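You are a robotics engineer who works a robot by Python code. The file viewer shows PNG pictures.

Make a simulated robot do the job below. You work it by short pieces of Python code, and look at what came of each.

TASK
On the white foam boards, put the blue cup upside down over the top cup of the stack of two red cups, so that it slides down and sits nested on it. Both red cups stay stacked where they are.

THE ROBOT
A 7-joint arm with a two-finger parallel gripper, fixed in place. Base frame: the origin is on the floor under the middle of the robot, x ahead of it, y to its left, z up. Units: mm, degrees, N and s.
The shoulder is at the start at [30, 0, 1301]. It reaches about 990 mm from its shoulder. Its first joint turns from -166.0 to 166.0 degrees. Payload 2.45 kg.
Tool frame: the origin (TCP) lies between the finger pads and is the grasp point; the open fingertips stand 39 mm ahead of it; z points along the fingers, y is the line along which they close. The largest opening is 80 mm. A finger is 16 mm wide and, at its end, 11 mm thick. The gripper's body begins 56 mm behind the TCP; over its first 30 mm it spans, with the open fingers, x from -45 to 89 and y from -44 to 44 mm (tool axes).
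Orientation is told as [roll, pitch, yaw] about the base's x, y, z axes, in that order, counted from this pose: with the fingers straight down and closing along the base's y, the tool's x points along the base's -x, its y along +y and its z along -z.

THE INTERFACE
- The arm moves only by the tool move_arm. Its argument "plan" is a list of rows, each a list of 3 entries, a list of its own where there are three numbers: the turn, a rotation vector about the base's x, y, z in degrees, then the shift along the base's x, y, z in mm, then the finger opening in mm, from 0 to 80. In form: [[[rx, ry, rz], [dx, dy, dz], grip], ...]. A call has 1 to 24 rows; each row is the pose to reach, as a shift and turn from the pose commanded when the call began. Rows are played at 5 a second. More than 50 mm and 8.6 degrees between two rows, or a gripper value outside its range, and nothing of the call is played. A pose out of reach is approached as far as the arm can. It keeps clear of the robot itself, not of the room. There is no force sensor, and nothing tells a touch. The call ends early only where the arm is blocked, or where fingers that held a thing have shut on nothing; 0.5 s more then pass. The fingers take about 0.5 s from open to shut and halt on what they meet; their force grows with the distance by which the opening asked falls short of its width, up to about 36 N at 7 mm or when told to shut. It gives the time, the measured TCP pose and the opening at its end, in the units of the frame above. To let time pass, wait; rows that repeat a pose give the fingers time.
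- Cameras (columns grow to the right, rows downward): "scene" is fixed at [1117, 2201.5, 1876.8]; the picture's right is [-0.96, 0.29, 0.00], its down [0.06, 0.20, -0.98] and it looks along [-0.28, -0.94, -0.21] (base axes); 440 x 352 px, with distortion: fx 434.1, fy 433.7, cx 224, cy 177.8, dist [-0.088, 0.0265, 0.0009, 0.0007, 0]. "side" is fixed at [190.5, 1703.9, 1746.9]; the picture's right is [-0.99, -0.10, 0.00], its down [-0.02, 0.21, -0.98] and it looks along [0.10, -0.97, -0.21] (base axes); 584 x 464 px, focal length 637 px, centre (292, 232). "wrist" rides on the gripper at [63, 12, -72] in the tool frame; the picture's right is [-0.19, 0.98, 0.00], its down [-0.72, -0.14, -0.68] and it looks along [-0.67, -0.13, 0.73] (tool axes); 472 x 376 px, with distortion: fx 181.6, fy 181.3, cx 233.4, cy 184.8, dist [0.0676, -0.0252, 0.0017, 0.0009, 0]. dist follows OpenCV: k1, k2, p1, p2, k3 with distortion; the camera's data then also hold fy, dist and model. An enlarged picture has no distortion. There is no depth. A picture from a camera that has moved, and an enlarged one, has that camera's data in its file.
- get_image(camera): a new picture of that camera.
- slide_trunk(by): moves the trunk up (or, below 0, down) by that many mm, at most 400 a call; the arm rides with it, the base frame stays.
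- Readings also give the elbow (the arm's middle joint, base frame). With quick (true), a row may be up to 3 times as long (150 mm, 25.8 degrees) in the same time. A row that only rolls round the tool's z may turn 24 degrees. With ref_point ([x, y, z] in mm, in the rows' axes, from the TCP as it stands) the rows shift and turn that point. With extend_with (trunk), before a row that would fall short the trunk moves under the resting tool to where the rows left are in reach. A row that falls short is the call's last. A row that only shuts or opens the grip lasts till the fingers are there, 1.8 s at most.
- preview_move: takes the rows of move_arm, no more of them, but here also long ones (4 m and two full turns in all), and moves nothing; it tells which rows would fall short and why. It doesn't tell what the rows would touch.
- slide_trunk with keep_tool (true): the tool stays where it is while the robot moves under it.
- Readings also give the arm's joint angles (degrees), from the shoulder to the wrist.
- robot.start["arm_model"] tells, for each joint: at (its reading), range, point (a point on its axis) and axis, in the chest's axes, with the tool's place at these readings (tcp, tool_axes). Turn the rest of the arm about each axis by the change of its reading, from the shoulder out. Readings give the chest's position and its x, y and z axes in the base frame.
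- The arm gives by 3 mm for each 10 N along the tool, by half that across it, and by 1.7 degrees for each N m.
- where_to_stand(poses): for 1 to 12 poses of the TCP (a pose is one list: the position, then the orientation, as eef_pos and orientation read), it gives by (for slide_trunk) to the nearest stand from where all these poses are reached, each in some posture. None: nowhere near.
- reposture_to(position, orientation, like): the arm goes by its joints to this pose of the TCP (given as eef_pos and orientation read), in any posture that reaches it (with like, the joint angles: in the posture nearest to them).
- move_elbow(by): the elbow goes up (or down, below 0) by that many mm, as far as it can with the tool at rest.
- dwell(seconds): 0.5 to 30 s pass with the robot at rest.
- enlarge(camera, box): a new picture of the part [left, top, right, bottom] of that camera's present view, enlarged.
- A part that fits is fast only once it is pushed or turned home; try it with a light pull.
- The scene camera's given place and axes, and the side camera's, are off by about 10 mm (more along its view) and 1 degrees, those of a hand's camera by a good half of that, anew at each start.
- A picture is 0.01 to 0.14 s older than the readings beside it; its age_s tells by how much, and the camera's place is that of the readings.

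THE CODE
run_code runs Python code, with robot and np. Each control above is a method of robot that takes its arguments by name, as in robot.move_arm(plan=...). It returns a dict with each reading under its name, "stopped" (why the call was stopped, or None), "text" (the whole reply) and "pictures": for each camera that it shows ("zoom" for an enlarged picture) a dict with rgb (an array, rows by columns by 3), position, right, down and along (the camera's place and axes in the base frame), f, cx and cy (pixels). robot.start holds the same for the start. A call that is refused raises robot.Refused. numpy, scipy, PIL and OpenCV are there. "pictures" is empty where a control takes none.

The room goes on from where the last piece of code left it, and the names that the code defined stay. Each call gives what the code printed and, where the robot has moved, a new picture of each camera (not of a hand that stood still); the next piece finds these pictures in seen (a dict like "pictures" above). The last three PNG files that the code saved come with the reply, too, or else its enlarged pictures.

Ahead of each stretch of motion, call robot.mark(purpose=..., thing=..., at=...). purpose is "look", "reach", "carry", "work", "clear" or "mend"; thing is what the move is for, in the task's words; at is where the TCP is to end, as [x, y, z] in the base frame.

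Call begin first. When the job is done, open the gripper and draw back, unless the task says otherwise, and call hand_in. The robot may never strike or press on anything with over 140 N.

Request:
begin()

```text
The code runs in /workdir/runs/start0.
time_s: 0.0
eef_pos: [367.0, -366.5, 1486.4]
orientation: [0.0, 0.1, 0.0]
opening: 80.0
joint angles: [42.8, 11.8, -5.7, 84.2, 1.2, 84.0, -48.5]
elbow: [116.3, -87.3, 1690.1]
trunk travel left (down, up): [-330.0, 210.0]
chest position: [0.9, -0.3, 1301.2]
chest axes: [[1.0, 0.0003, -0.0003], [-0.0003, 1.0, 0.0001], [0.0003, -0.0001, 1.0]]
at 0 s; pictures: scene, wrist, side
```

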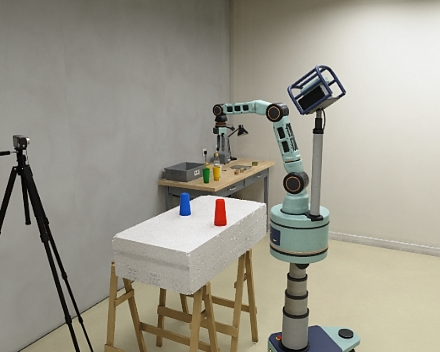

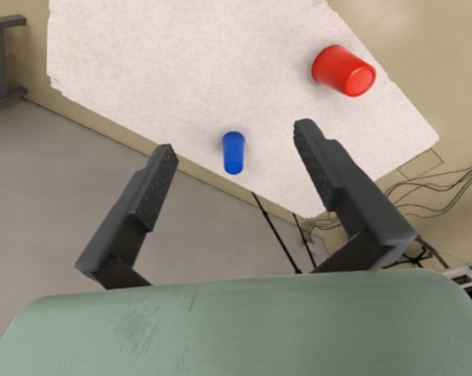

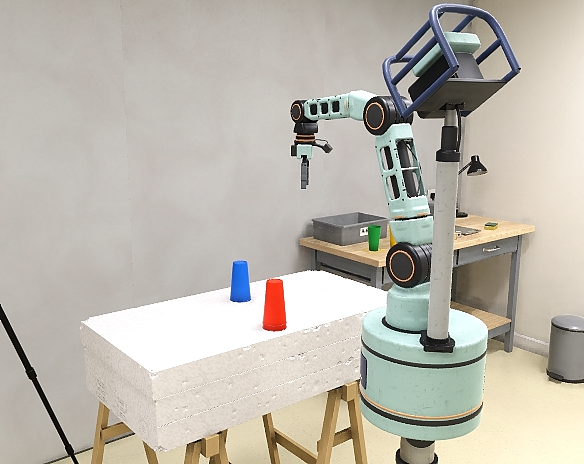

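```python
print(robot.start.keys())
for k,v in robot.start['pictures'].items():
    print(k,{a:b for a,b in v.items() if a!='rgb'})
print(robot.start['arm_model'])
z1=robot.enlarge(camera='side',box=[210,245,310,345])
z2=robot.enlarge(camera='scene',box=[168,180,240,240])
z3=robot.enlarge(camera='wrist',box=[195,115,275,190])
for z in (z1,z2,z3):
    p=z['pictures']['zoom'];print({a:b for a,b in p.items() if a!='rgb'},p['rgb'].shape)
```

```text
dict_keys(['stopped', 'text', 'time_s', 'eef_pos', 'orientation', 'opening', 'joint angles', 'elbow', 'trunk travel left (down, up)', 'chest position', 'chest axes', 'pictures', 'arm_model'])
scene {'position': array([1117. , 2201.5, 1876.8]), 'right': array([-0.9585,  0.2851,  0.    ]), 'down': array([ 0.0607,  0.204 , -0.9771]), 'along': array([-0.2785, -0.9365, -0.2129]), 'f': 434.1, 'cx': 224.0, 'cy': 177.8, 'fy': 433.7, 'dist': array([-0.088 ,  0.0265,  0.0009,  0.0007,  0.    ]), 'model': 'radial', 'age_s': 0.081}
wrist {'position': array([ 303.7, -354.9, 1557.5]), 'right': array([ 1.924e-01,  9.813e-01, -9.000e-04]), 'down': array([ 0.7187, -0.1403,  0.681 ]), 'along': array([ 0.6681, -0.1316, -0.7323]), 'f': 181.6, 'cx': 233.4, 'cy': 184.8, 'fy': 181.3, 'dist': array([ 0.0676, -0.0252,  0.0017,  0.0009,  0.    ]), 'model': 'radial', 'age_s': 0.022}
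side {'position': array([ 190.5, 1703.9, 1746.9]), 'right': array([-0.9946, -0.1036,  0.    ]), 'down': array([-0.0216,  0.2073, -0.978 ]), 'along': array([ 0.1014, -0.9728, -0.2084]), 'f': 637.4, 'cx': 292.0, 'cy': 232.0, 'age_s': 0.095}
{'at': [42.76, 11.85, -5.75, 84.2, 1.18, 84.01, -48.53], 'range': [[-164.0, 164.0], [-84.0, 118.0], [-147.0, 147.0], [2.0, 147.0], [-164.0, 164.0], [-115.0, 115.0], [-172.0, 172.0]], 'point': [[29.7, 0.1, -172.8], [29.7, 0.1, 0.3], [48.0, -16.9, 119.4], [116.3, -85.5, 389.2], [198.5, -177.3, 416.0], [366.3, -366.9, 389.5], [366.3, -367.0, 319.5]], 'axis': [[0.0003, -0.0001, -1.0], [0.679, 0.7341, 0.0001], [0.1505, -0.1393, 0.9787], [0.7475, 0.6639, -0.0204], [0.6589, -0.745, -0.1041], [0.7491, 0.6624, 0.0001], [0.0003, -0.0001, -1.0]], 'slides': [False, False, False, False, False, False, False], 'tcp': [366.3, -367.0, 185.9], 'tool_axes': [[-1.0, -0.0002, -0.0003], [-0.0002, 1.0, -0.0001], [0.0003, -0.0001, -1.0]]}
{'position': array([ 190.5, 1703.9, 1746.9]), 'right': array([-0.9946, -0.1036,  0.    ]), 'down': array([-0.0216,  0.2073, -0.978 ]), 'along': array([ 0.1014, -0.9728, -0.2084]), 'f': 2957.6, 'cx': 440.5, 'cy': -60.3, 'age_s': 0.095} (464, 584, 3)
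{'position': array([1117. , 2201.5, 1876.8]), 'right': array([-0.9585,  0.2851,  0.    ]), 'down': array([ 0.0607,  0.204 , -0.9771]), 'along': array([-0.2785, -0.9365, -0.2129]), 'f': 2526.8, 'cx': 336.8, 'cy': -12.9, 'age_s': 0.081} (351, 440, 3)
{'position': array([ 303.7, -354.9, 1557.5]), 'right': array([ 1.924e-01,  9.813e-01, -9.000e-04]), 'down': array([ 0.7187, -0.1403,  0.681 ]), 'along': array([ 0.6681, -0.1316, -0.7323]), 'f': 915.9, 'cx': 228.2, 'cy': 349.8, 'age_s': 0.022} (376, 472, 3)
at 0 s; pictures: 002_zoom.png, 003_zoom.png, 004_zoom.png
```

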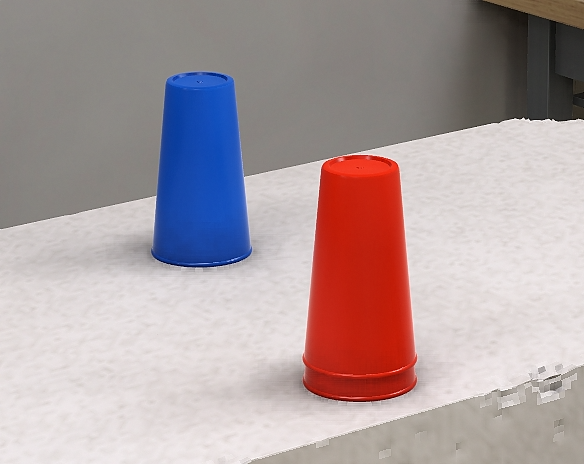

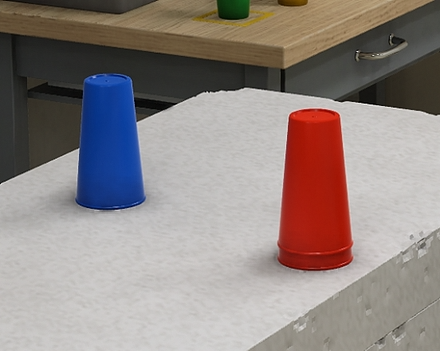

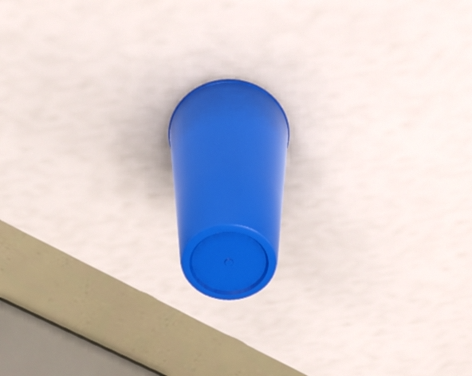

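```python
from PIL import Image
Z={}
Z['side0']=z1['pictures']['zoom'];Z['scene0']=z2['pictures']['zoom'];Z['wb0']=z3['pictures']['zoom']
Z['wr0']=robot.enlarge(camera='wrist',box=[300,35,390,107])['pictures']['zoom']
print({a:b for a,b in Z['wr0'].items() if a!='rgb'})
def ray(p,u,v):
    d=p['along']+p['right']*(u-p['cx'])/p['f']+p['down']*(v-p['cy'])/p.get('fy',p['f'])
    return np.array(p['position']),d/np.linalg.norm(d)
def tri(rs):
    A=np.zeros((3,3));b=np.zeros(3)
    for o,d in rs:
        M=np.eye(3)-np.outer(d,d);A+=M;b+=M@o
    x=np.linalg.solve(A,b)
    return x,[np.round(np.linalg.norm(np.cross(x-o,d)),1) for o,d in rs]
def proj(p,X):
    d=np.asarray(X)-p['position'];z=d@p['along']
    return np.stack([p['cx']+p['f']*(d@p['right'])/z,p['cy']+p.get('fy',p['f'])*(d@p['down'])/z],-1)
print(tri([ray(Z['side0'],199.5,80),ray(Z['scene0'],107,79),ray(Z['wb0'],228.5,262)]))
print(tri([ray(Z['side0'],201.5,254),ray(Z['scene0'],110.5,201),ray(Z['wb0'],228.5,138)]))
for k in ['wr0','wb0']:
    Image.fromarray(Z[k]['rgb']).resize((944,752),Image.LANCZOS).save(k+'.png')
```

```text
{'position': array([ 303.7, -354.9, 1557.5]), 'right': array([ 1.924e-01,  9.813e-01, -9.000e-04]), 'down': array([ 0.7187, -0.1403,  0.681 ]), 'along': array([ 0.6681, -0.1316, -0.7323]), 'f': 976.8, 'cx': -341.6, 'cy': 780.7, 'age_s': 0.022}
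(array([ 592.47559465, -412.9150312 , 1186.44075677]), [np.float64(4.4), np.float64(11.7), np.float64(8.4)])
(array([ 593.81503367, -412.74641226, 1050.92237926]), [np.float64(5.3), np.float64(8.4), np.float64(4.0)])
at 0 s; pictures: wr0.png, wb0.png
```

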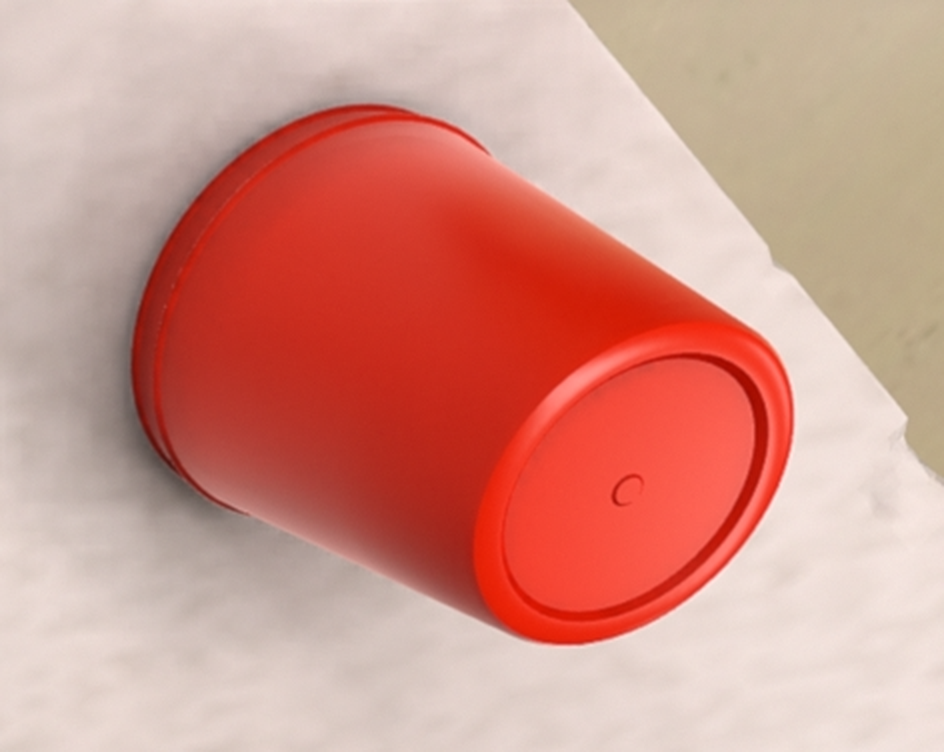

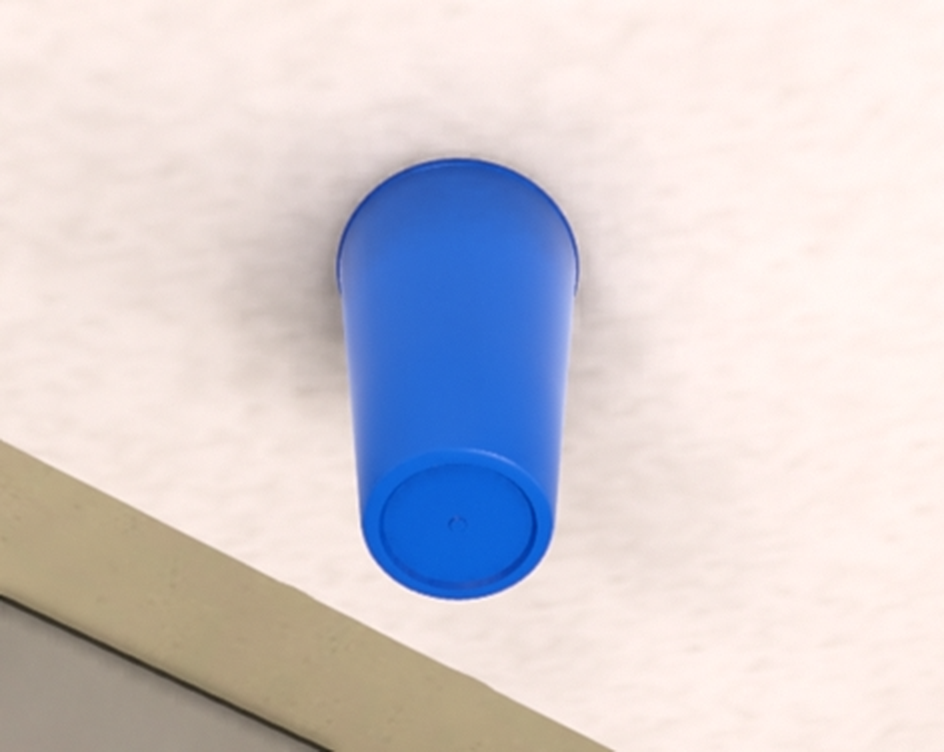

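```python
rt,e=tri([ray(Z['side0'],359.5,165),ray(Z['scene0'],314,116),ray(Z['wr0'],318.5,243)]);print(rt,e)
rb,e=tri([ray(Z['side0'],359.5,384),ray(Z['scene0'],315.5,259),ray(Z['wr0'],160,157)]);print(rb,e)
bt=np.array([592.5,-413,1186.]);bb=np.array([594,-413,1051.])
def wid(p,X,px): return px*((X-p['position'])@p['along'])/p['f']
print('blue top',wid(Z['side0'],bt,69),wid(Z['scene0'],bt,50),wid(Z['wb0'],bt,96))
print('blue base',wid(Z['side0'],bb,101),wid(Z['scene0'],bb,71),wid(Z['wb0'],bb,121))
print('red top',wid(Z['side0'],rt,78),wid(Z['scene0'],rt,53))
print('red base',wid(Z['side0'],rb,114),wid(Z['scene0'],rb,76))
Z['sideb']=robot.enlarge(camera='side',box=[200,250,280,314])['pictures']['zoom']
Z['sider']=robot.enlarge(camera='side',box=[235,273,315,337])['pictures']['zoom']
```

```text
[ 436.63053675 -159.05268019 1201.24297561] [np.float64(6.6), np.float64(7.6), np.float64(3.3)]
[ 437.93838235 -154.52973558 1051.52299777] [np.float64(7.5), np.float64(7.7), np.float64(0.8)]
blue top 51.721413619150674 54.25090668038625 49.54001336390436
blue base 76.6741069718691 77.83215033639387 75.63396237580521
red top 51.45196387361997 53.3600713405664
red base 76.23720189507499 77.336706746169
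at 0 s; pictures: 006_zoom.png, 007_zoom.png
```

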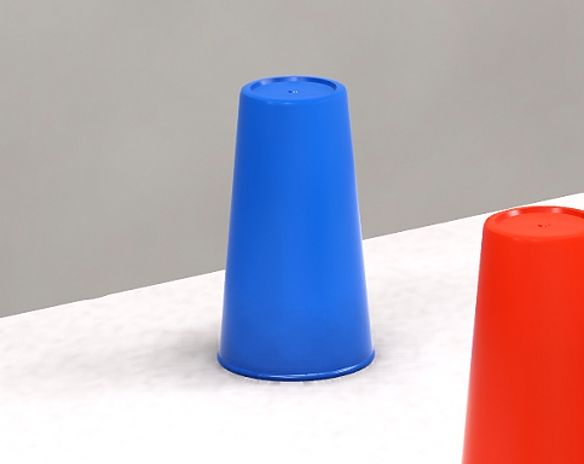

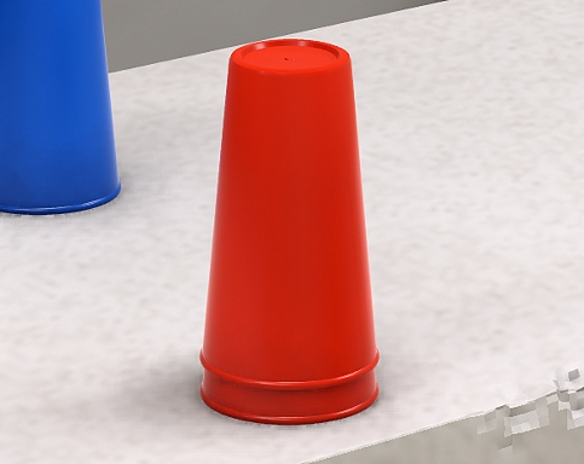

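```python
Z['sideg0']=robot.enlarge(camera='side',box=[255,120,355,200])['pictures']['zoom']
Z['sceneg0']=robot.enlarge(camera='scene',box=[185,110,260,170])['pictures']['zoom']
Z['wfull0']=robot.enlarge(camera='wrist',box=[60,70,420,330])['pictures']['zoom']
P0=np.array(robot.start['eef_pos'])
for k in ['sideg0','sceneg0','wfull0']:
    print(k,proj(Z[k],P0+np.array([[0,0,0],[0,40,-39],[0,-40,-39]])))
d1=np.array([593,-413,1270])-P0
d2=np.array([593,-413,1180])-P0
d3=np.array([593,-413,1360])-P0
d4=np.array([437,-157,1360])-P0
d5=np.array([437,-157,1210])-P0
print(robot.preview_move(plan=[[[0,0,0],list(map(float,d)),80] for d in (d1,d2,d3,d4,d5)])['text'])
```

```text
sideg0 [[285.61567362 333.75246378]
 [279.1958966  412.53836626]
 [291.2753753  392.44660134]]
sceneg0 [[216.27476048 219.91800296]
 [226.94036719 261.81567571]
 [205.97572988 250.44569625]]
wfull0 [[230.42302216 165.8443568 ]
 [311.70783714  99.58281419]
 [154.89108427 126.6850156 ]]
every row is in reach
at 0 s; pictures: scene, wrist, side, 008_zoom.png, 009_zoom.png, 010_zoom.png
```

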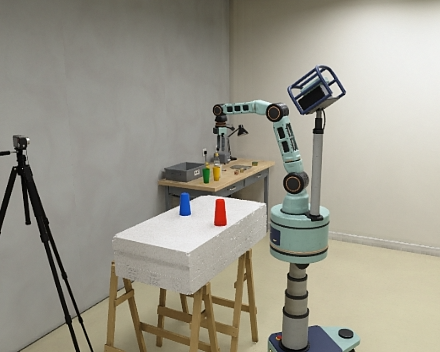

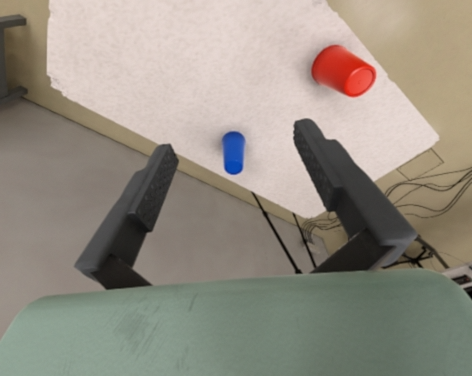

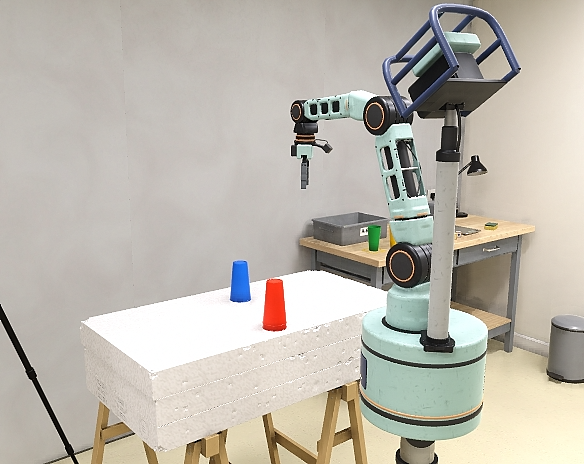

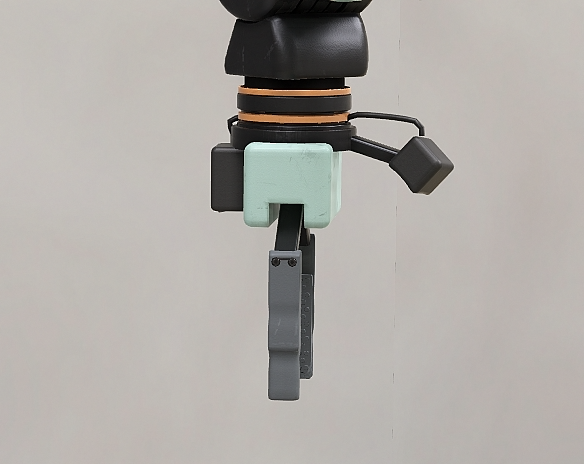

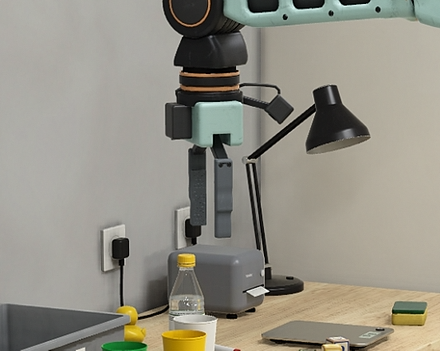

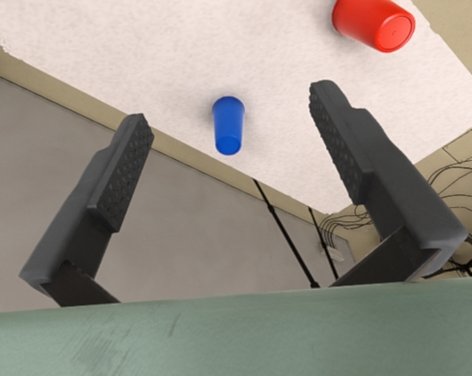

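```python
cmd=P0.copy()
def path_rows(pts,grip,step=40,nmin=2):
    # pts: dense polyline of absolute positions; eased timing
    pts=np.array(pts,float);s=np.r_[0,np.cumsum(np.linalg.norm(np.diff(pts,axis=0),axis=1))]
    n=max(nmin,int(np.ceil(s[-1]*1.35/step)))
    t=np.arange(1,n+1)/n; e=0.3*t+0.7*(3*t**2-2*t**3)
    q=np.stack([np.interp(e*s[-1],s,pts[:,i]) for i in range(3)],1)
    return [[[0,0,0],[float(x) for x in (p-cmd)],grip] for p in q]
def bez(*c,n=60):
    from math import comb
    c=np.array(c,float);t=np.linspace(0,1,n)[:,None];k=len(c)-1
    return sum(comb(k,i)*(1-t)**(k-i)*t**i*c[i] for i in range(k+1))
def play(rows):
    global cmd
    r=robot.move_arm(plan=rows);print(r['text'])
    cmd=cmd+np.array(rows[-1][1]) if not r['stopped'] else np.array(r['eef_pos'])
    return r
T=np.array([592,-413,1258.])
robot.mark(purpose='reach',thing='blue cup',at=T.tolist())
r=play(path_rows(bez(cmd,[560,-406,1420],T),80))
P1=np.array(r['eef_pos'])
Z['side1']=robot.enlarge(camera='side',box=[180,210,300,306])['pictures']['zoom']
Z['scene1']=robot.enlarge(camera='scene',box=[145,155,235,227])['pictures']['zoom']
Z['w1']=robot.enlarge(camera='wrist',box=[140,20,340,180])['pictures']['zoom']
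```

```text
time_s: 3.8
eef_pos: [591.6, -415.5, 1259.0]
orientation: [0.0, 0.1, 0.0]
opening: 80.0
joint angles: [35.0, 48.5, -3.0, 59.5, 2.4, 72.1, -37.7]
elbow: [299.2, -191.2, 1539.9]
joints allow a turn about the tool's z of: [230.0, -150.0]
trunk travel left (down, up): [-330.0, 210.0]
chest position: [0.9, -0.3, 1301.2]
chest axes: [[1.0, 0.0003, -0.0003], [-0.0003, 1.0, 0.0001], [0.0003, -0.0001, 1.0]]
at 4 s; pictures: scene, wrist, side, 014_zoom.png, 015_zoom.png, 016_zoom.png
```

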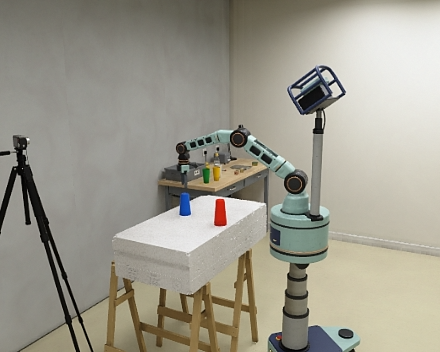

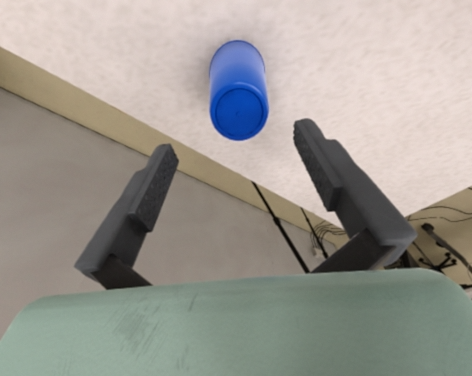

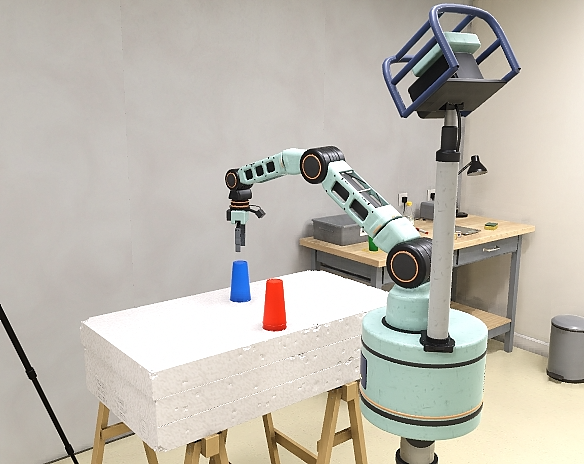

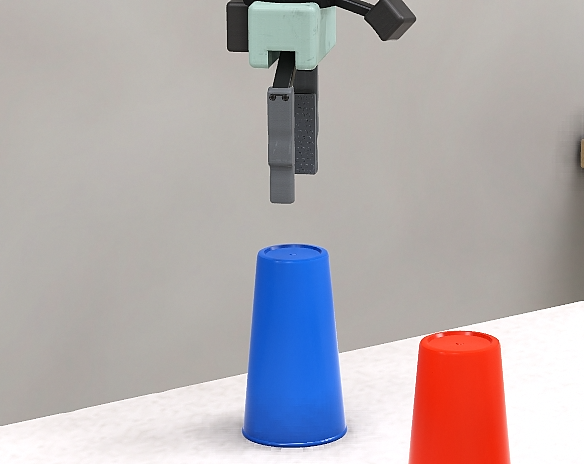

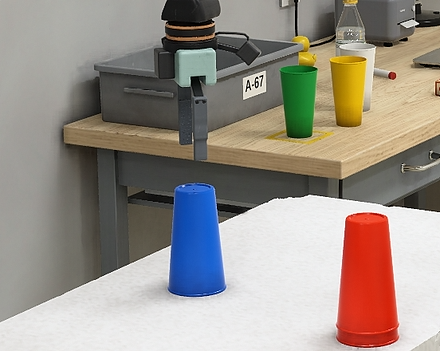

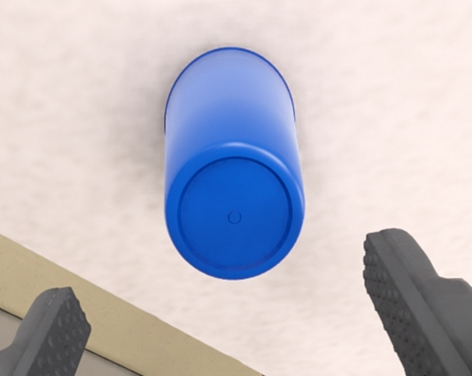

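```python
import cv2
from scipy.optimize import least_squares
from scipy.spatial.transform import Rotation as Ro
from scipy import ndimage as ndi
def contour(p,col,up=3):
    im=cv2.resize(p['rgb'],None,fx=up,fy=up,interpolation=cv2.INTER_CUBIC).astype(float)
    s=im[...,2]-im[...,0] if col=='b' else im[...,0]-im[...,1]
    m0=s>(45 if col=='b' else 70)
    lab,n=ndi.label(m0);m0=ndi.binary_fill_holes(lab==1+np.argmax(ndi.sum(m0,lab,range(1,n+1))))
    inn=ndi.binary_erosion(m0,iterations=3*up);out=~ndi.binary_dilation(m0,iterations=3*up)
    def near(m):
        idx=ndi.distance_transform_edt(~m,return_distances=False,return_indices=True);return ndi.gaussian_filter(s[tuple(idx)],3)
    m=((s>(near(inn)+near(out))/2)&~out)|inn
    c=max(cv2.findContours(m.astype(np.uint8),cv2.RETR_EXTERNAL,cv2.CHAIN_APPROX_NONE)[0],key=len)[:,0,:]
    return (c+0.5)/up
ang=np.linspace(0,2*np.pi,48,endpoint=False);D=np.stack([np.cos(ang),np.sin(ang)])
a=np.linspace(0,2*np.pi,120,endpoint=False);circ=np.stack([np.cos(a),np.sin(a),0*a],1)
def cupmodel(H,rt,rb,extra=0):
    pr=[(rb-0.6,0),(rb,1.2),(rb-0.6,2.4),(rt,H+extra-3),(rt-0.9,H+extra-0.9),(rt-3,H+extra)]
    if extra: pr+=[(rb,extra+1.2),(rb-0.6,extra+2.4)]
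    return np.concatenate([circ*r+[0,0,z] for r,z in pr])
def corr(p,e):
    A=np.stack([p['right'],p['down'],p['along']],1);B=A@Ro.from_rotvec(np.radians(e[3:])).as_matrix()
    q=dict(p);q.update(position=p['position']+A@e[:3],right=B[:,0],down=B[:,1],along=B[:,2]);return q
obs=[('side0','b'),('side0','r'),('scene0','b'),('scene0','r'),('wb0','b'),('wr0','r'),('w1','b')]
sup={o:(contour(Z[o[0]],o[1])@D).max(0) for o in obs}
def camidx(k): return 0 if k.startswith('side') else 1 if k.startswith('scene') else 2
# fingertip points (key, world point, pixel)
fp=[('sideg0',P0+[0,50,-39],(284,400)),('sideg0',P0+[0,-40,-39],(299,379)),
    ('side1',P1+[0,50,-39],(282.5,203.5)),('side1',P1+[0,-40,-39],(305.5,174.5)),
    ('sceneg0',P0+[0,50,-39],(224,237.5)),('sceneg0',P0+[0,-40,-39],(200,225.5)),
    ('scene1',P1+[0,50,-39],(201,160.5)),('scene1',P1+[0,-40,-39],(186,145.5)),
    ('w1',P1+[-7,40,-39],(368,234)),('w1',P1+[-7,-40,-39],(70,287))]
def res(x):
    E=x[:18].reshape(3,6);bx,by,rx,ry,z,H,rt,rb,pit=x[18:27];R=[]
    for o in obs:
        q=corr(Z[o[0]],E[camidx(o[0])])
        M=cupmodel(H,rt,rb)+[bx,by,z] if o[1]=='b' else cupmodel(H,rt,rb,pit)+[rx,ry,z]
        R.append(((proj(q,M)@D).max(0)-sup[o])/3)
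    for k,X,uv in fp: R.append((proj(corr(Z[k],E[camidx(k)]),X)-uv)/(4 if camidx(k)==2 else 1.5))
    R.append((E/np.array([[10,10,20,1,1,1],[10,10,20,1,1,1],[5,5,5,.6,.6,.6]])).ravel())
    return np.concatenate(R)
x0=np.r_[np.zeros(18),593,-413,437,-157,1045,135,25.5,38,16]
s=least_squares(res,x0);X=s.x;sd=np.sqrt(np.diag(np.linalg.inv(s.jac.T@s.jac)))
np.set_printoptions(precision=2,suppress=True)
print(X[:18].reshape(3,6));print(X[18:],sd[18:])
rr=res(X);print([np.round(3*rr[48*i:48*i+48].std(),2) for i in range(len(obs))]);print(rr[48*len(obs):-18].reshape(-1,2))
```

```text
[[ 0.72  3.63  6.47 -0.12 -0.09 -0.51]
 [-6.03  1.6  26.12 -0.51  0.23  0.47]
 [ 0.49  0.58  1.05  0.24  0.17 -0.14]]
[ 592.9  -409.75  437.48 -151.75 1038.99  134.55   25.42   38.21   15.72] [0.62 0.83 0.88 1.24 1.05 0.79 0.27 0.27 0.66]
[np.float64(0.15), np.float64(0.18), np.float64(0.24), np.float64(0.27), np.float64(0.31), np.float64(0.49), np.float64(0.26)]
[[ 0.19  0.56]
 [-0.51 -0.35]
 [ 0.   -0.06]
 [ 0.25 -0.41]
 [-0.04  0.27]
 [-0.17 -0.19]
 [ 0.52  0.04]
 [ 0.9  -0.63]
 [-0.99  0.23]
 [ 1.13 -0.13]]
at 4 s; pictures: none, as the robot has not moved
```

```python
G=np.array([592.9,-409.8,1171.])
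robot.mark(purpose='reach',thing='blue cup',at=G.tolist())
Tc=cmd+(G-P1)
rows=path_rows(bez(cmd,[Tc[0],Tc[1],1235],[Tc[0],Tc[1],1215],Tc),80,step=26)
rows.append([[0,0,0],rows[-1][1],53])
r=play(rows)
P2=np.array(r['eef_pos'])
Z['side2']=robot.enlarge(camera='side',box=[180,220,300,316])['pictures']['zoom']
Z['scene2']=robot.enlarge(camera='scene',box=[145,160,235,232])['pictures']['zoom']
Z['w2']=robot.enlarge(camera='wrist',box=[100,50,370,265])['pictures']['zoom']
```

```text
time_s: 6.2
eef_pos: [593.9, -407.4, 1171.5]
orientation: [0.1, 0.2, 0.0]
opening: 56.1
joint angles: [34.5, 52.7, -2.8, 65.2, 2.5, 62.2, -37.4]
elbow: [316.4, -197.9, 1515.5]
joints allow a turn about the tool's z of: [230.0, -160.0]
trunk travel left (down, up): [-330.0, 210.0]
chest position: [1.2, -0.4, 1301.1]
chest axes: [[1.0, 0.0, -0.0003], [0.0, 1.0, 0.0002], [0.0003, -0.0002, 1.0]]
at 6 s; pictures: scene, wrist, side, 019_zoom.png, 020_zoom.png, 021_zoom.png
```

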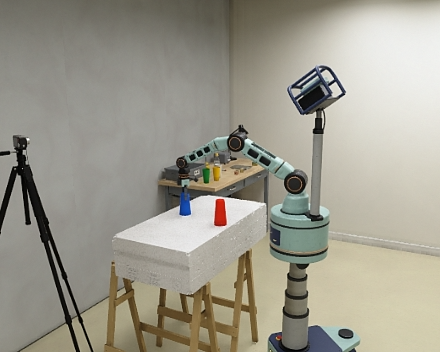

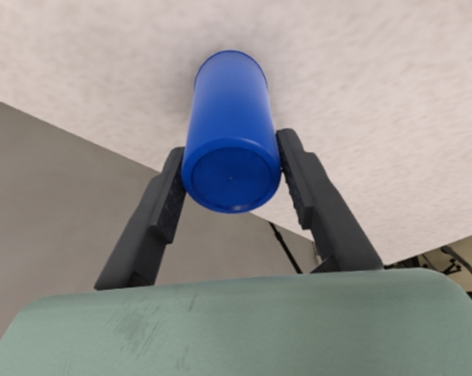

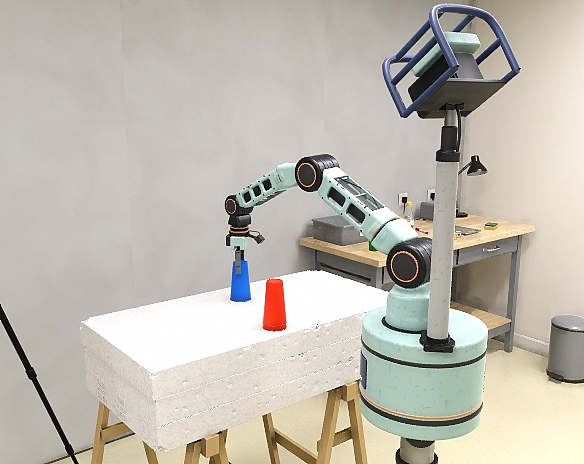

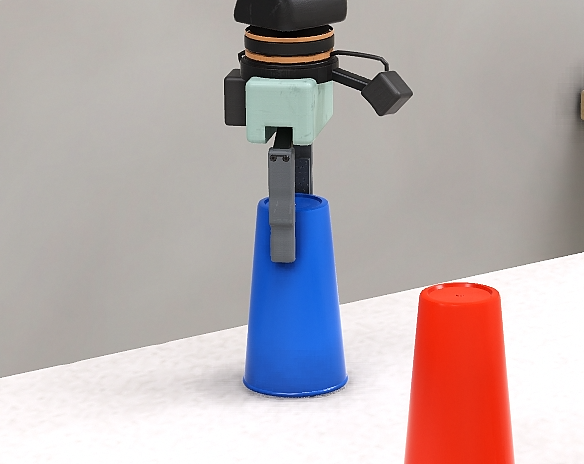

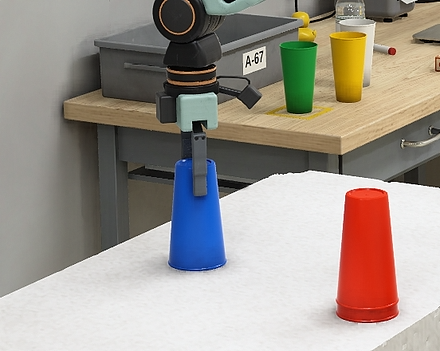

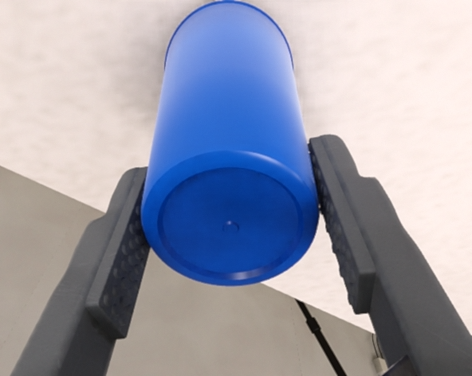

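```python
T=np.array([437.8,-151.5,1343.])
pts=bez(cmd,[cmd[0],cmd[1],1370],[490,-238,1395],T,n=200)
dh=np.linalg.norm(pts[:,:2]-[437.5,-151.8],axis=1)
print('least rim clearance over the red top',(pts[dh<110,2]-132.5-1189.3).min())
robot.mark(purpose='carry',thing='blue cup',at=T.tolist())
r=play(path_rows(pts,53,step=36))
P3=np.array(r['eef_pos'])
Z['side3']=robot.enlarge(camera='side',box=[200,215,350,335])['pictures']['zoom']
Z['scene3']=robot.enlarge(camera='scene',box=[175,158,265,230])['pictures']['zoom']
Z['w3']=robot.enlarge(camera='wrist',box=[90,0,380,230])['pictures']['zoom']
```

```text
least rim clearance over the red top 21.200000000000045
time_s: 9.9
eef_pos: [438.2, -151.6, 1344.2]
orientation: [0.0, 0.2, 0.0]
opening: 51.4
joint angles: [20.6, 7.1, 0.2, 112.4, 0.0, 60.5, -20.4]
elbow: [111.8, -28.3, 1696.4]
joints allow a turn about the tool's z of: [190.0, -150.0]
trunk travel left (down, up): [-330.0, 210.0]
chest position: [1.2, -0.2, 1301.2]
chest axes: [[1.0, -0.0001, -0.0004], [0.0001, 1.0, 0.0], [0.0004, 0.0, 1.0]]
at 10 s; pictures: scene, wrist, side, 024_zoom.png, 025_zoom.png, 026_zoom.png
```

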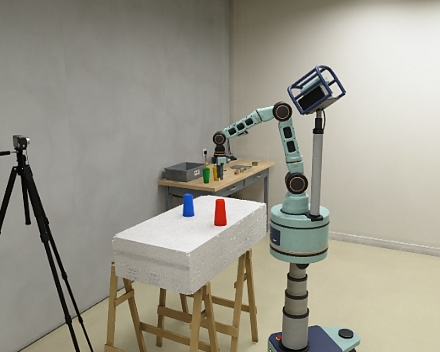

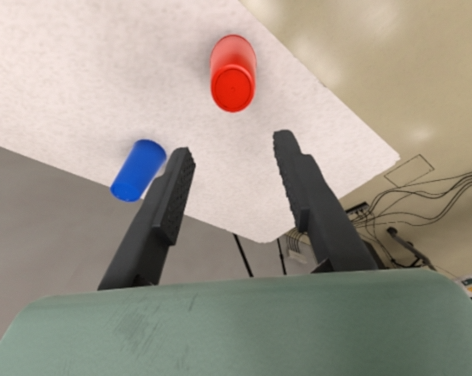

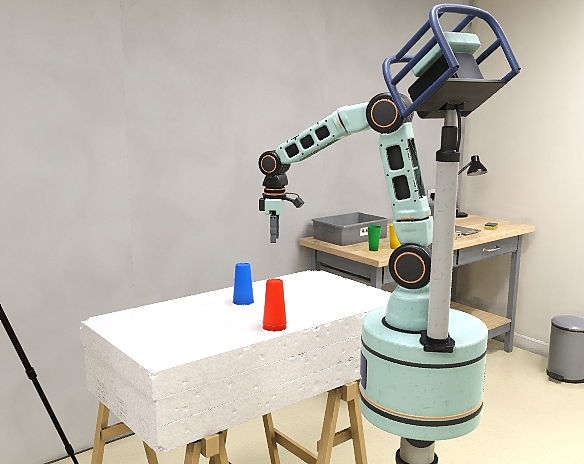

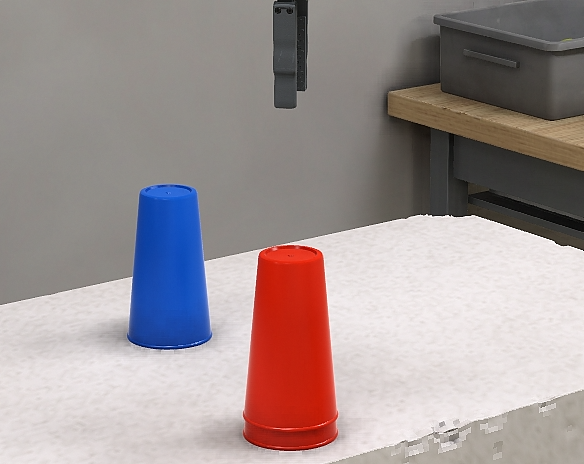

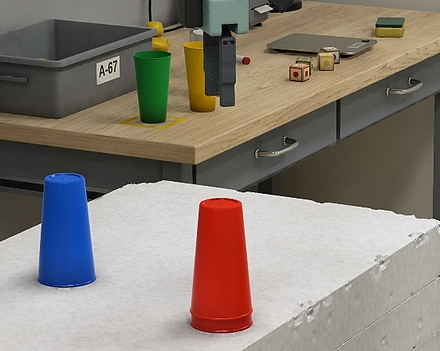

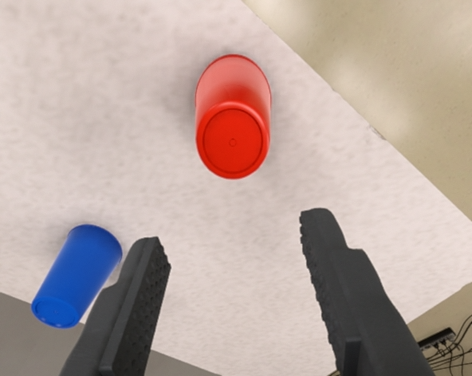

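```python
Z['side3b']=robot.enlarge(camera='side',box=[200,250,300,330])['pictures']['zoom']
Z['w3b']=robot.enlarge(camera='wrist',box=[80,120,200,215])['pictures']['zoom']
Z['w3f']=robot.enlarge(camera='wrist',box=[140,110,330,260])['pictures']['zoom']
obs=[('side0','b'),('side0','r'),('scene0','b'),('scene0','r'),('wb0','b'),('wr0','r'),('w1','b'),('w3','r'),('w3b','b'),('side3b','b'),('scene3','b')]
sup={o:(contour(Z[o[0]],o[1])@D).max(0) for o in obs}
def res(x):
    E=x[:18].reshape(3,6);bx,by,rx,ry,z,H,rt,rb,pit,b2x,b2y=x[18:29];R=[]
    for o in obs:
        q=corr(Z[o[0]],E[camidx(o[0])])
        M=cupmodel(H,rt,rb)+([b2x,b2y,z] if '3' in o[0] else [bx,by,z]) if o[1]=='b' else cupmodel(H,rt,rb,pit)+[rx,ry,z]
        R.append(((proj(q,M)@D).max(0)-sup[o])/3)
    for k,X,uv in fp: R.append((proj(corr(Z[k],E[camidx(k)]),X)-uv)/(4 if camidx(k)==2 else 1.5))
    R.append((E/np.array([[10,10,20,1,1,1],[10,10,20,1,1,1],[5,5,5,.6,.6,.6]])).ravel())
    return np.concatenate(R)
s=least_squares(res,np.r_[X[:27],580,-385]);X=s.x;sd=np.sqrt(np.diag(np.linalg.inv(s.jac.T@s.jac)))
print(X[:18].reshape(3,6));print(X[18:],sd[18:])
rr=res(X);print([float(np.round(3*rr[48*i:48*i+48].std(),2)) for i in range(len(obs))])
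```

```text
[[-1.75  5.61  2.63 -0.07 -0.02 -0.48]
 [-6.61  3.86 22.56 -0.46  0.25  0.49]
 [ 0.29  0.99  0.51  0.3   0.19 -0.05]]
[ 592.95 -409.68  437.72 -150.67 1038.69  134.9    25.46   38.42   15.27
  577.94 -381.1 ] [0.59 0.81 0.66 0.9  0.95 0.57 0.23 0.2  0.55 0.66 1.09]
[0.22, 0.16, 0.25, 0.29, 0.4, 0.43, 0.3, 0.47, 0.47, 0.19, 0.2]
at 10 s; pictures: 028_zoom.png, 029_zoom.png, 030_zoom.png
```

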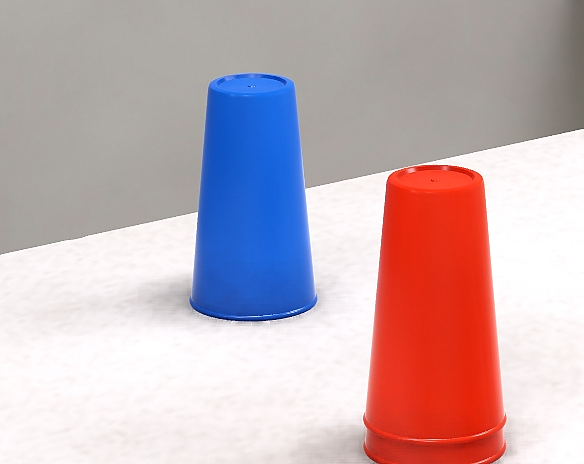

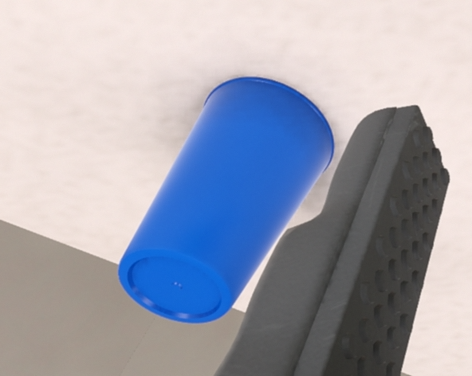

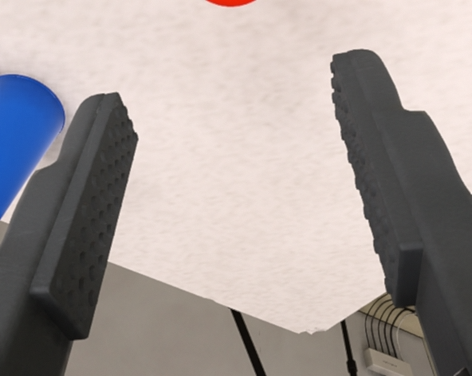

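```python
G=np.array([577.9,-381.1,1150.])
robot.mark(purpose='mend',thing='blue cup',at=G.tolist())
Tc=G-np.array([0.0,0,0.7])
pts=np.concatenate([bez(cmd,[520,-286,1345],[Tc[0],Tc[1],1330],[Tc[0],Tc[1],1235]),[Tc]])
rows=path_rows(pts,80,step=38)
r=play(rows)
P4=np.array(r['eef_pos'])
Z['side4']=robot.enlarge(camera='side',box=[180,220,300,316])['pictures']['zoom']
Z['w4']=robot.enlarge(camera='wrist',box=[70,40,400,303])['pictures']['zoom']
E=X[:18].reshape(3,6)
print(proj(corr(Z['w4'],E[2]),[577.9,-381.1,1171.5]))
```

```text
time_s: 13.3
eef_pos: [579.2, -383.2, 1148.7]
orientation: [0.1, 0.2, -0.1]
opening: 79.4
joint angles: [33.1, 50.3, -3.1, 74.0, 2.8, 55.9, -36.7]
elbow: [312.6, -187.2, 1530.1]
joints allow a turn about the tool's z of: [240.0, -170.0]
trunk travel left (down, up): [-330.0, 210.0]
chest position: [1.2, -0.4, 1301.2]
chest axes: [[1.0, 0.0002, -0.0004], [-0.0002, 1.0, 0.0002], [0.0004, -0.0002, 1.0]]
[241.2  248.75]
at 13 s; pictures: scene, wrist, side, 032_zoom.png, 033_zoom.png
```

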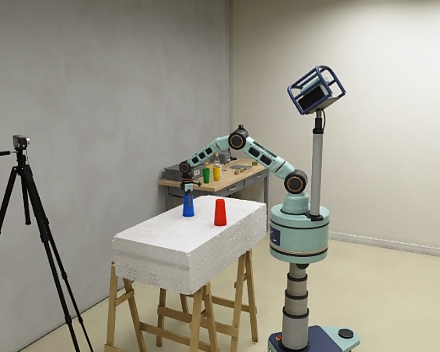

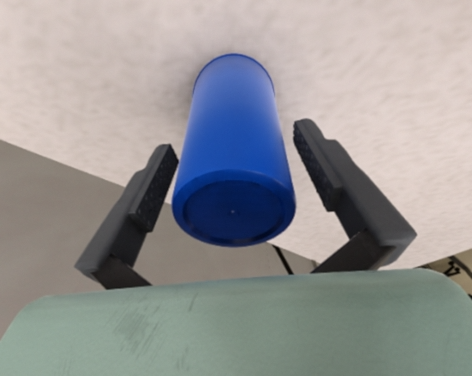

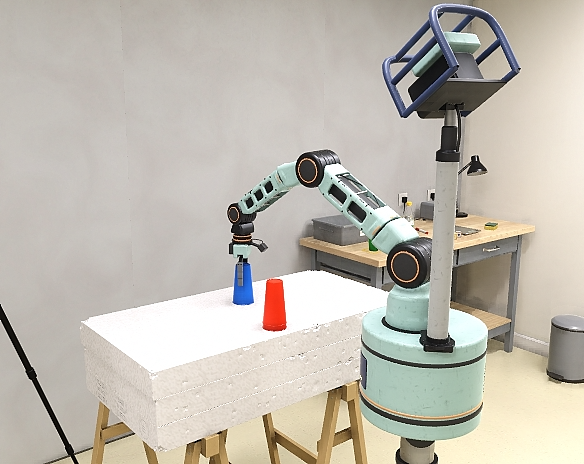

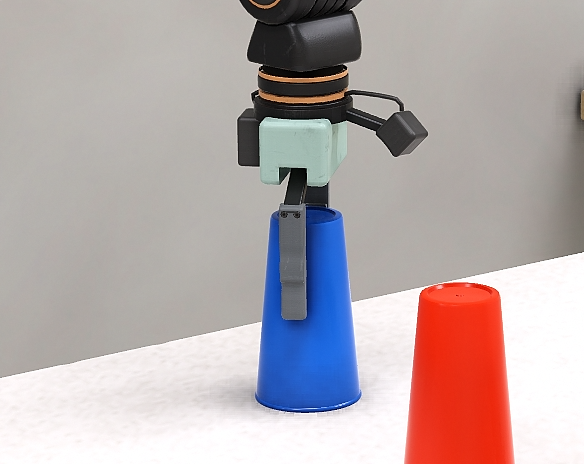

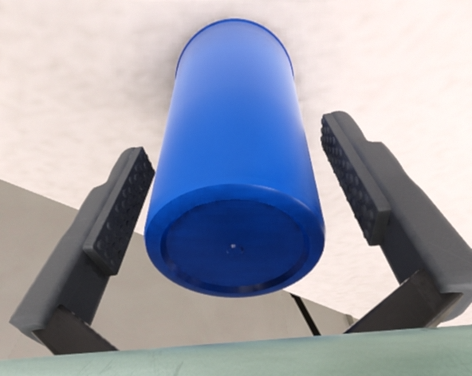

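```python
robot.mark(purpose='mend',thing='blue cup',at=P4.tolist())
r=play([[[0,0,0],[0,0,0],0]])
Z['w5']=robot.enlarge(camera='wrist',box=[70,40,400,303])['pictures']['zoom']
robot.mark(purpose='carry',thing='blue cup',at=(P4+[0,0,25]).tolist())
r=play([[[0,0,0],[0,0,z],0] for z in (6,17,25)])
P6=np.array(r['eef_pos'])
Z['w6']=robot.enlarge(camera='wrist',box=[70,40,400,303])['pictures']['zoom']
Z['side6']=robot.enlarge(camera='side',box=[180,220,300,316])['pictures']['zoom']
```

```text
time_s: 14.6
eef_pos: [578.9, -383.2, 1148.9]
orientation: [0.1, 0.2, -0.1]
opening: 58.5
joint angles: [33.1, 50.2, -3.1, 74.0, 2.8, 56.0, -36.7]
elbow: [312.5, -186.0, 1533.1]
joints allow a turn about the tool's z of: [240.0, -170.0]
trunk travel left (down, up): [-330.0, 210.0]
chest position: [1.2, -0.4, 1301.1]
chest axes: [[1.0, 0.0002, -0.0004], [-0.0002, 1.0, 0.0001], [0.0004, -0.0001, 1.0]]
time_s: 15.8
eef_pos: [578.1, -382.5, 1175.3]
orientation: [0.1, 0.2, -0.1]
opening: 58.5
joint angles: [33.2, 48.3, -3.1, 73.4, 2.7, 58.6, -36.7]
elbow: [301.8, -183.0, 1542.6]
joints allow a turn about the tool's z of: [240.0, -160.0]
trunk travel left (down, up): [-330.0, 210.0]
chest position: [1.2, -0.4, 1301.1]
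chest axes: [[1.0, 0.0002, -0.0004], [-0.0002, 1.0, 0.0002], [0.0004, -0.0002, 1.0]]
at 16 s; pictures: scene, wrist, side, 036_zoom.png, 038_zoom.png, 039_zoom.png
```

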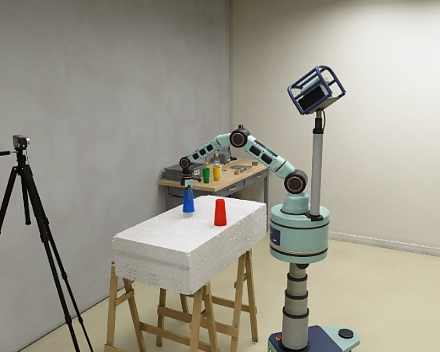

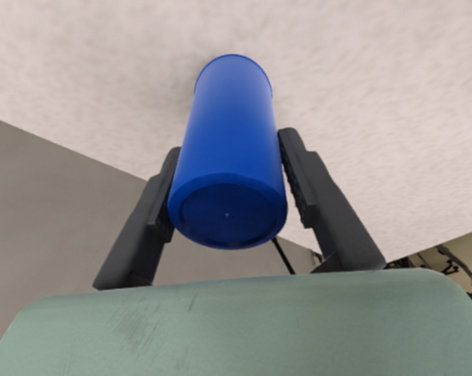

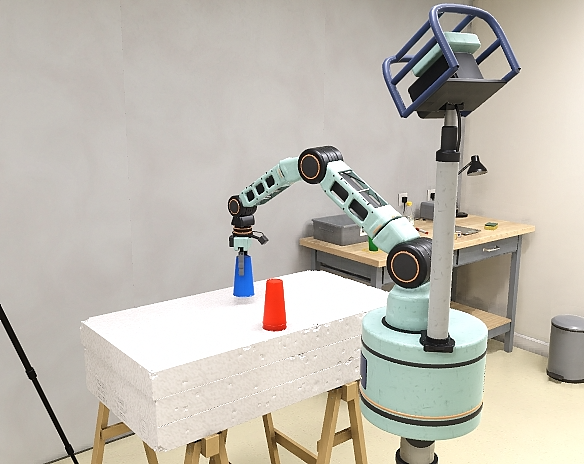

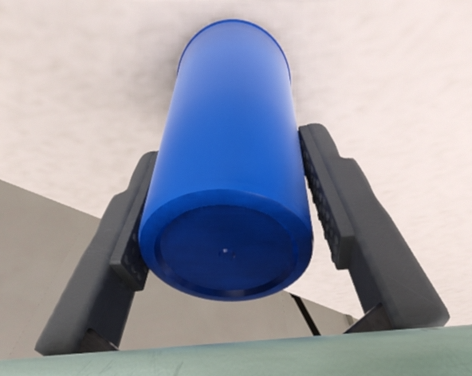

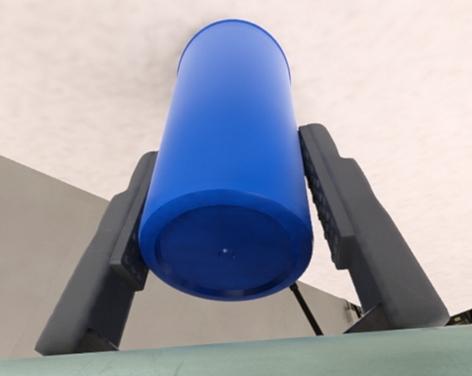

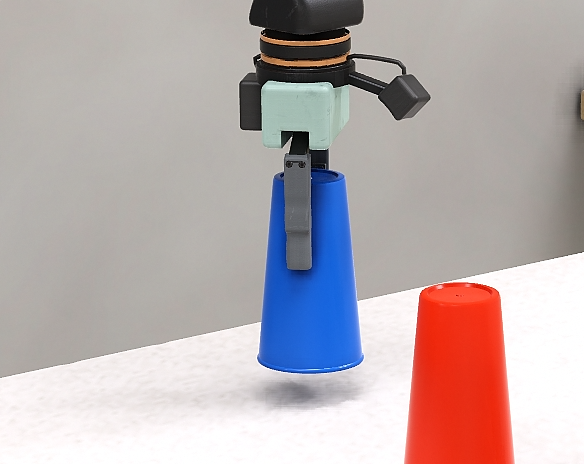

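```python
H,rt_,rb_,pit=X[23:27];RED=np.array([X[20],X[21],X[22]])
def fitblue(keys,guess):
    su={k:(contour(Z[k],'b')@D).max(0) for k in keys}
    def f(x):
        M=Ro.from_rotvec(np.radians([x[3],x[4],0])).apply(cupmodel(H,rt_,rb_))+x[:3]
        return np.concatenate([(proj(corr(Z[k],E[camidx(k)]),M)@D).max(0)-su[k] for k in keys])
    s=least_squares(f,np.r_[guess,0,0],loss='soft_l1');return s.x,s.fun.std()
b,e=fitblue(['w6','side6'],P6-[0,0,110]);print(b,e,b[:3]-P6)
print(fitblue(['w4','side4'],P4-[0,0,110]))
off=b[:3]-P6
assert np.abs(off-[0,0,-110]).max()<6
T=np.array([RED[0]-off[0],RED[1]-off[1],1321.])
pts=bez(cmd,[cmd[0],cmd[1],1340],[490,-238,1365],T,n=200)
dh=np.linalg.norm(pts[:,:2]-RED[:2],axis=1)
cl=(pts[dh<110,2]+off[2]-1189.3).min();print('clearance',cl);assert cl>15
robot.mark(purpose='carry',thing='blue cup',at=T.tolist())
r=play(path_rows(pts,0,step=30))
P7=np.array(r['eef_pos'])
Z['side7']=robot.enlarge(camera='side',box=[200,215,350,335])['pictures']['zoom']
Z['scene7']=robot.enlarge(camera='scene',box=[175,158,265,230])['pictures']['zoom']
Z['w7']=robot.enlarge(camera='wrist',box=[70,10,400,273])['pictures']['zoom']
```

```text
[ 576.09 -383.72 1065.47    0.98    0.34] 0.7631173871117694 [  -2.01   -1.22 -109.83]
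(array([ 576.65, -382.09, 1039.38,    0.38,    0.76]), np.float64(1.3550280461618072))
clearance 21.86857204297553
time_s: 19.6
eef_pos: [438.4, -152.1, 1322.7]
orientation: [0.0, 0.2, 0.0]
opening: 58.5
joint angles: [19.9, 8.6, -0.4, 114.2, 0.1, 57.3, -20.4]
elbow: [123.9, -33.2, 1696.6]
joints allow a turn about the tool's z of: [200.0, -150.0]
trunk travel left (down, up): [-330.0, 210.0]
chest position: [1.0, -0.1, 1301.2]
chest axes: [[1.0, -0.0002, -0.0002], [0.0002, 1.0, 0.0], [0.0002, 0.0, 1.0]]
at 20 s; pictures: scene, wrist, side, 042_zoom.png, 043_zoom.png, 044_zoom.png
```

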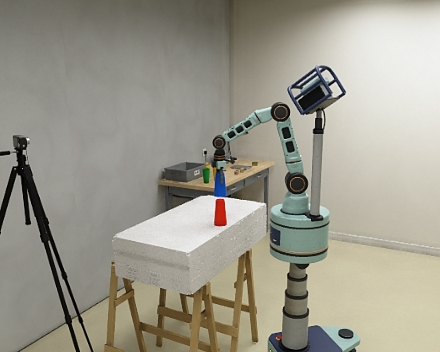

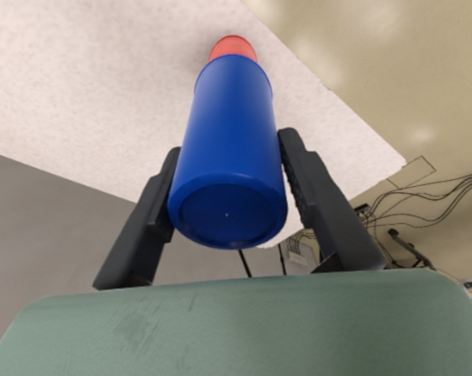

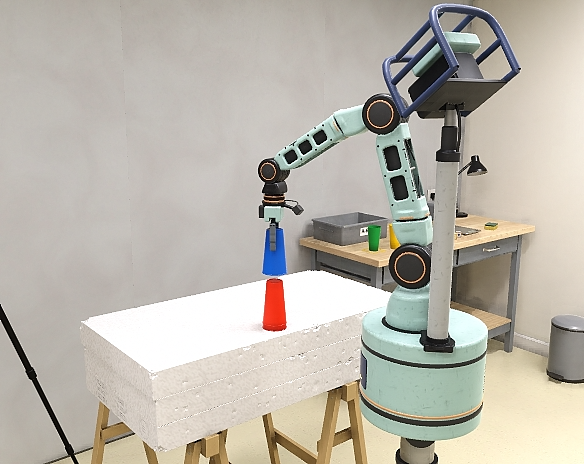

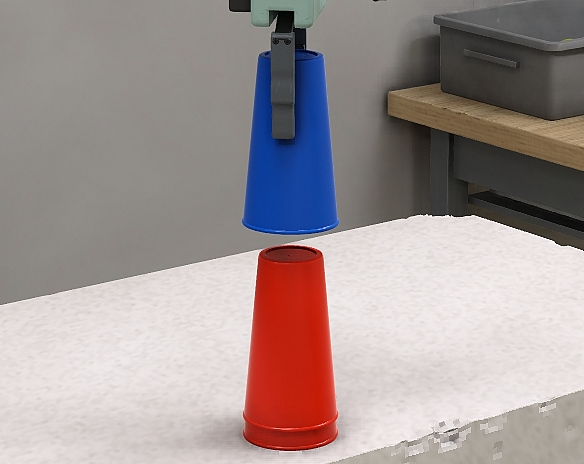

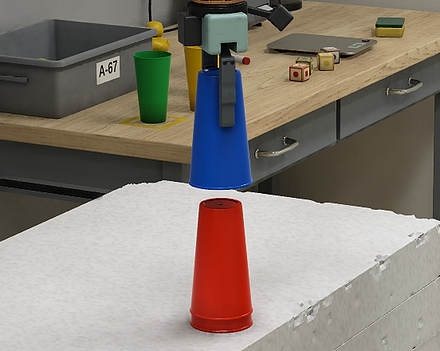

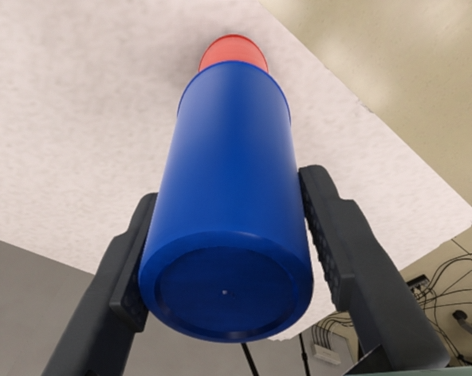

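```python
b,e=fitblue(['w7','side7','scene7'],P7+off);print(b,e,RED)
T=np.array([439.2,-148.2,1180.])
robot.mark(purpose='carry',thing='blue cup',at=T.tolist())
rows=path_rows(bez(cmd,[T[0],T[1],1300],[T[0],T[1],1280],T),0,step=17)
for i,row in enumerate(rows): row[0]=[-0.8*min(1,(i+1)/4),0,0]
r=play(rows)
P8=np.array(r['eef_pos'])
Z['side8']=robot.enlarge(camera='side',box=[215,245,335,341])['pictures']['zoom']
Z['scene8']=robot.enlarge(camera='scene',box=[175,158,265,230])['pictures']['zoom']
Z['w8']=robot.enlarge(camera='wrist',box=[70,10,400,273])['pictures']['zoom']
```

```text
[ 436.88 -151.09 1213.99    1.19    0.55] 1.0272868312418981 [ 437.72 -150.67 1038.69]
time_s: 22.5
eef_pos: [435.8, -149.3, 1182.6]
orientation: [-0.5, 0.0, 0.1]
opening: 59.8
joint angles: [19.2, 20.8, -0.7, 123.3, -0.6, 35.7, -19.5]
elbow: [200.3, -61.1, 1668.2]
joints allow a turn about the tool's z of: [250.0, -210.0]
trunk travel left (down, up): [-330.0, 210.0]
chest position: [0.4, 0.0, 1301.2]
chest axes: [[1.0, 0.0002, 0.0002], [-0.0002, 1.0, -0.0001], [-0.0002, 0.0001, 1.0]]
at 22 s; pictures: scene, wrist, side, 047_zoom.png, 048_zoom.png, 049_zoom.png
```

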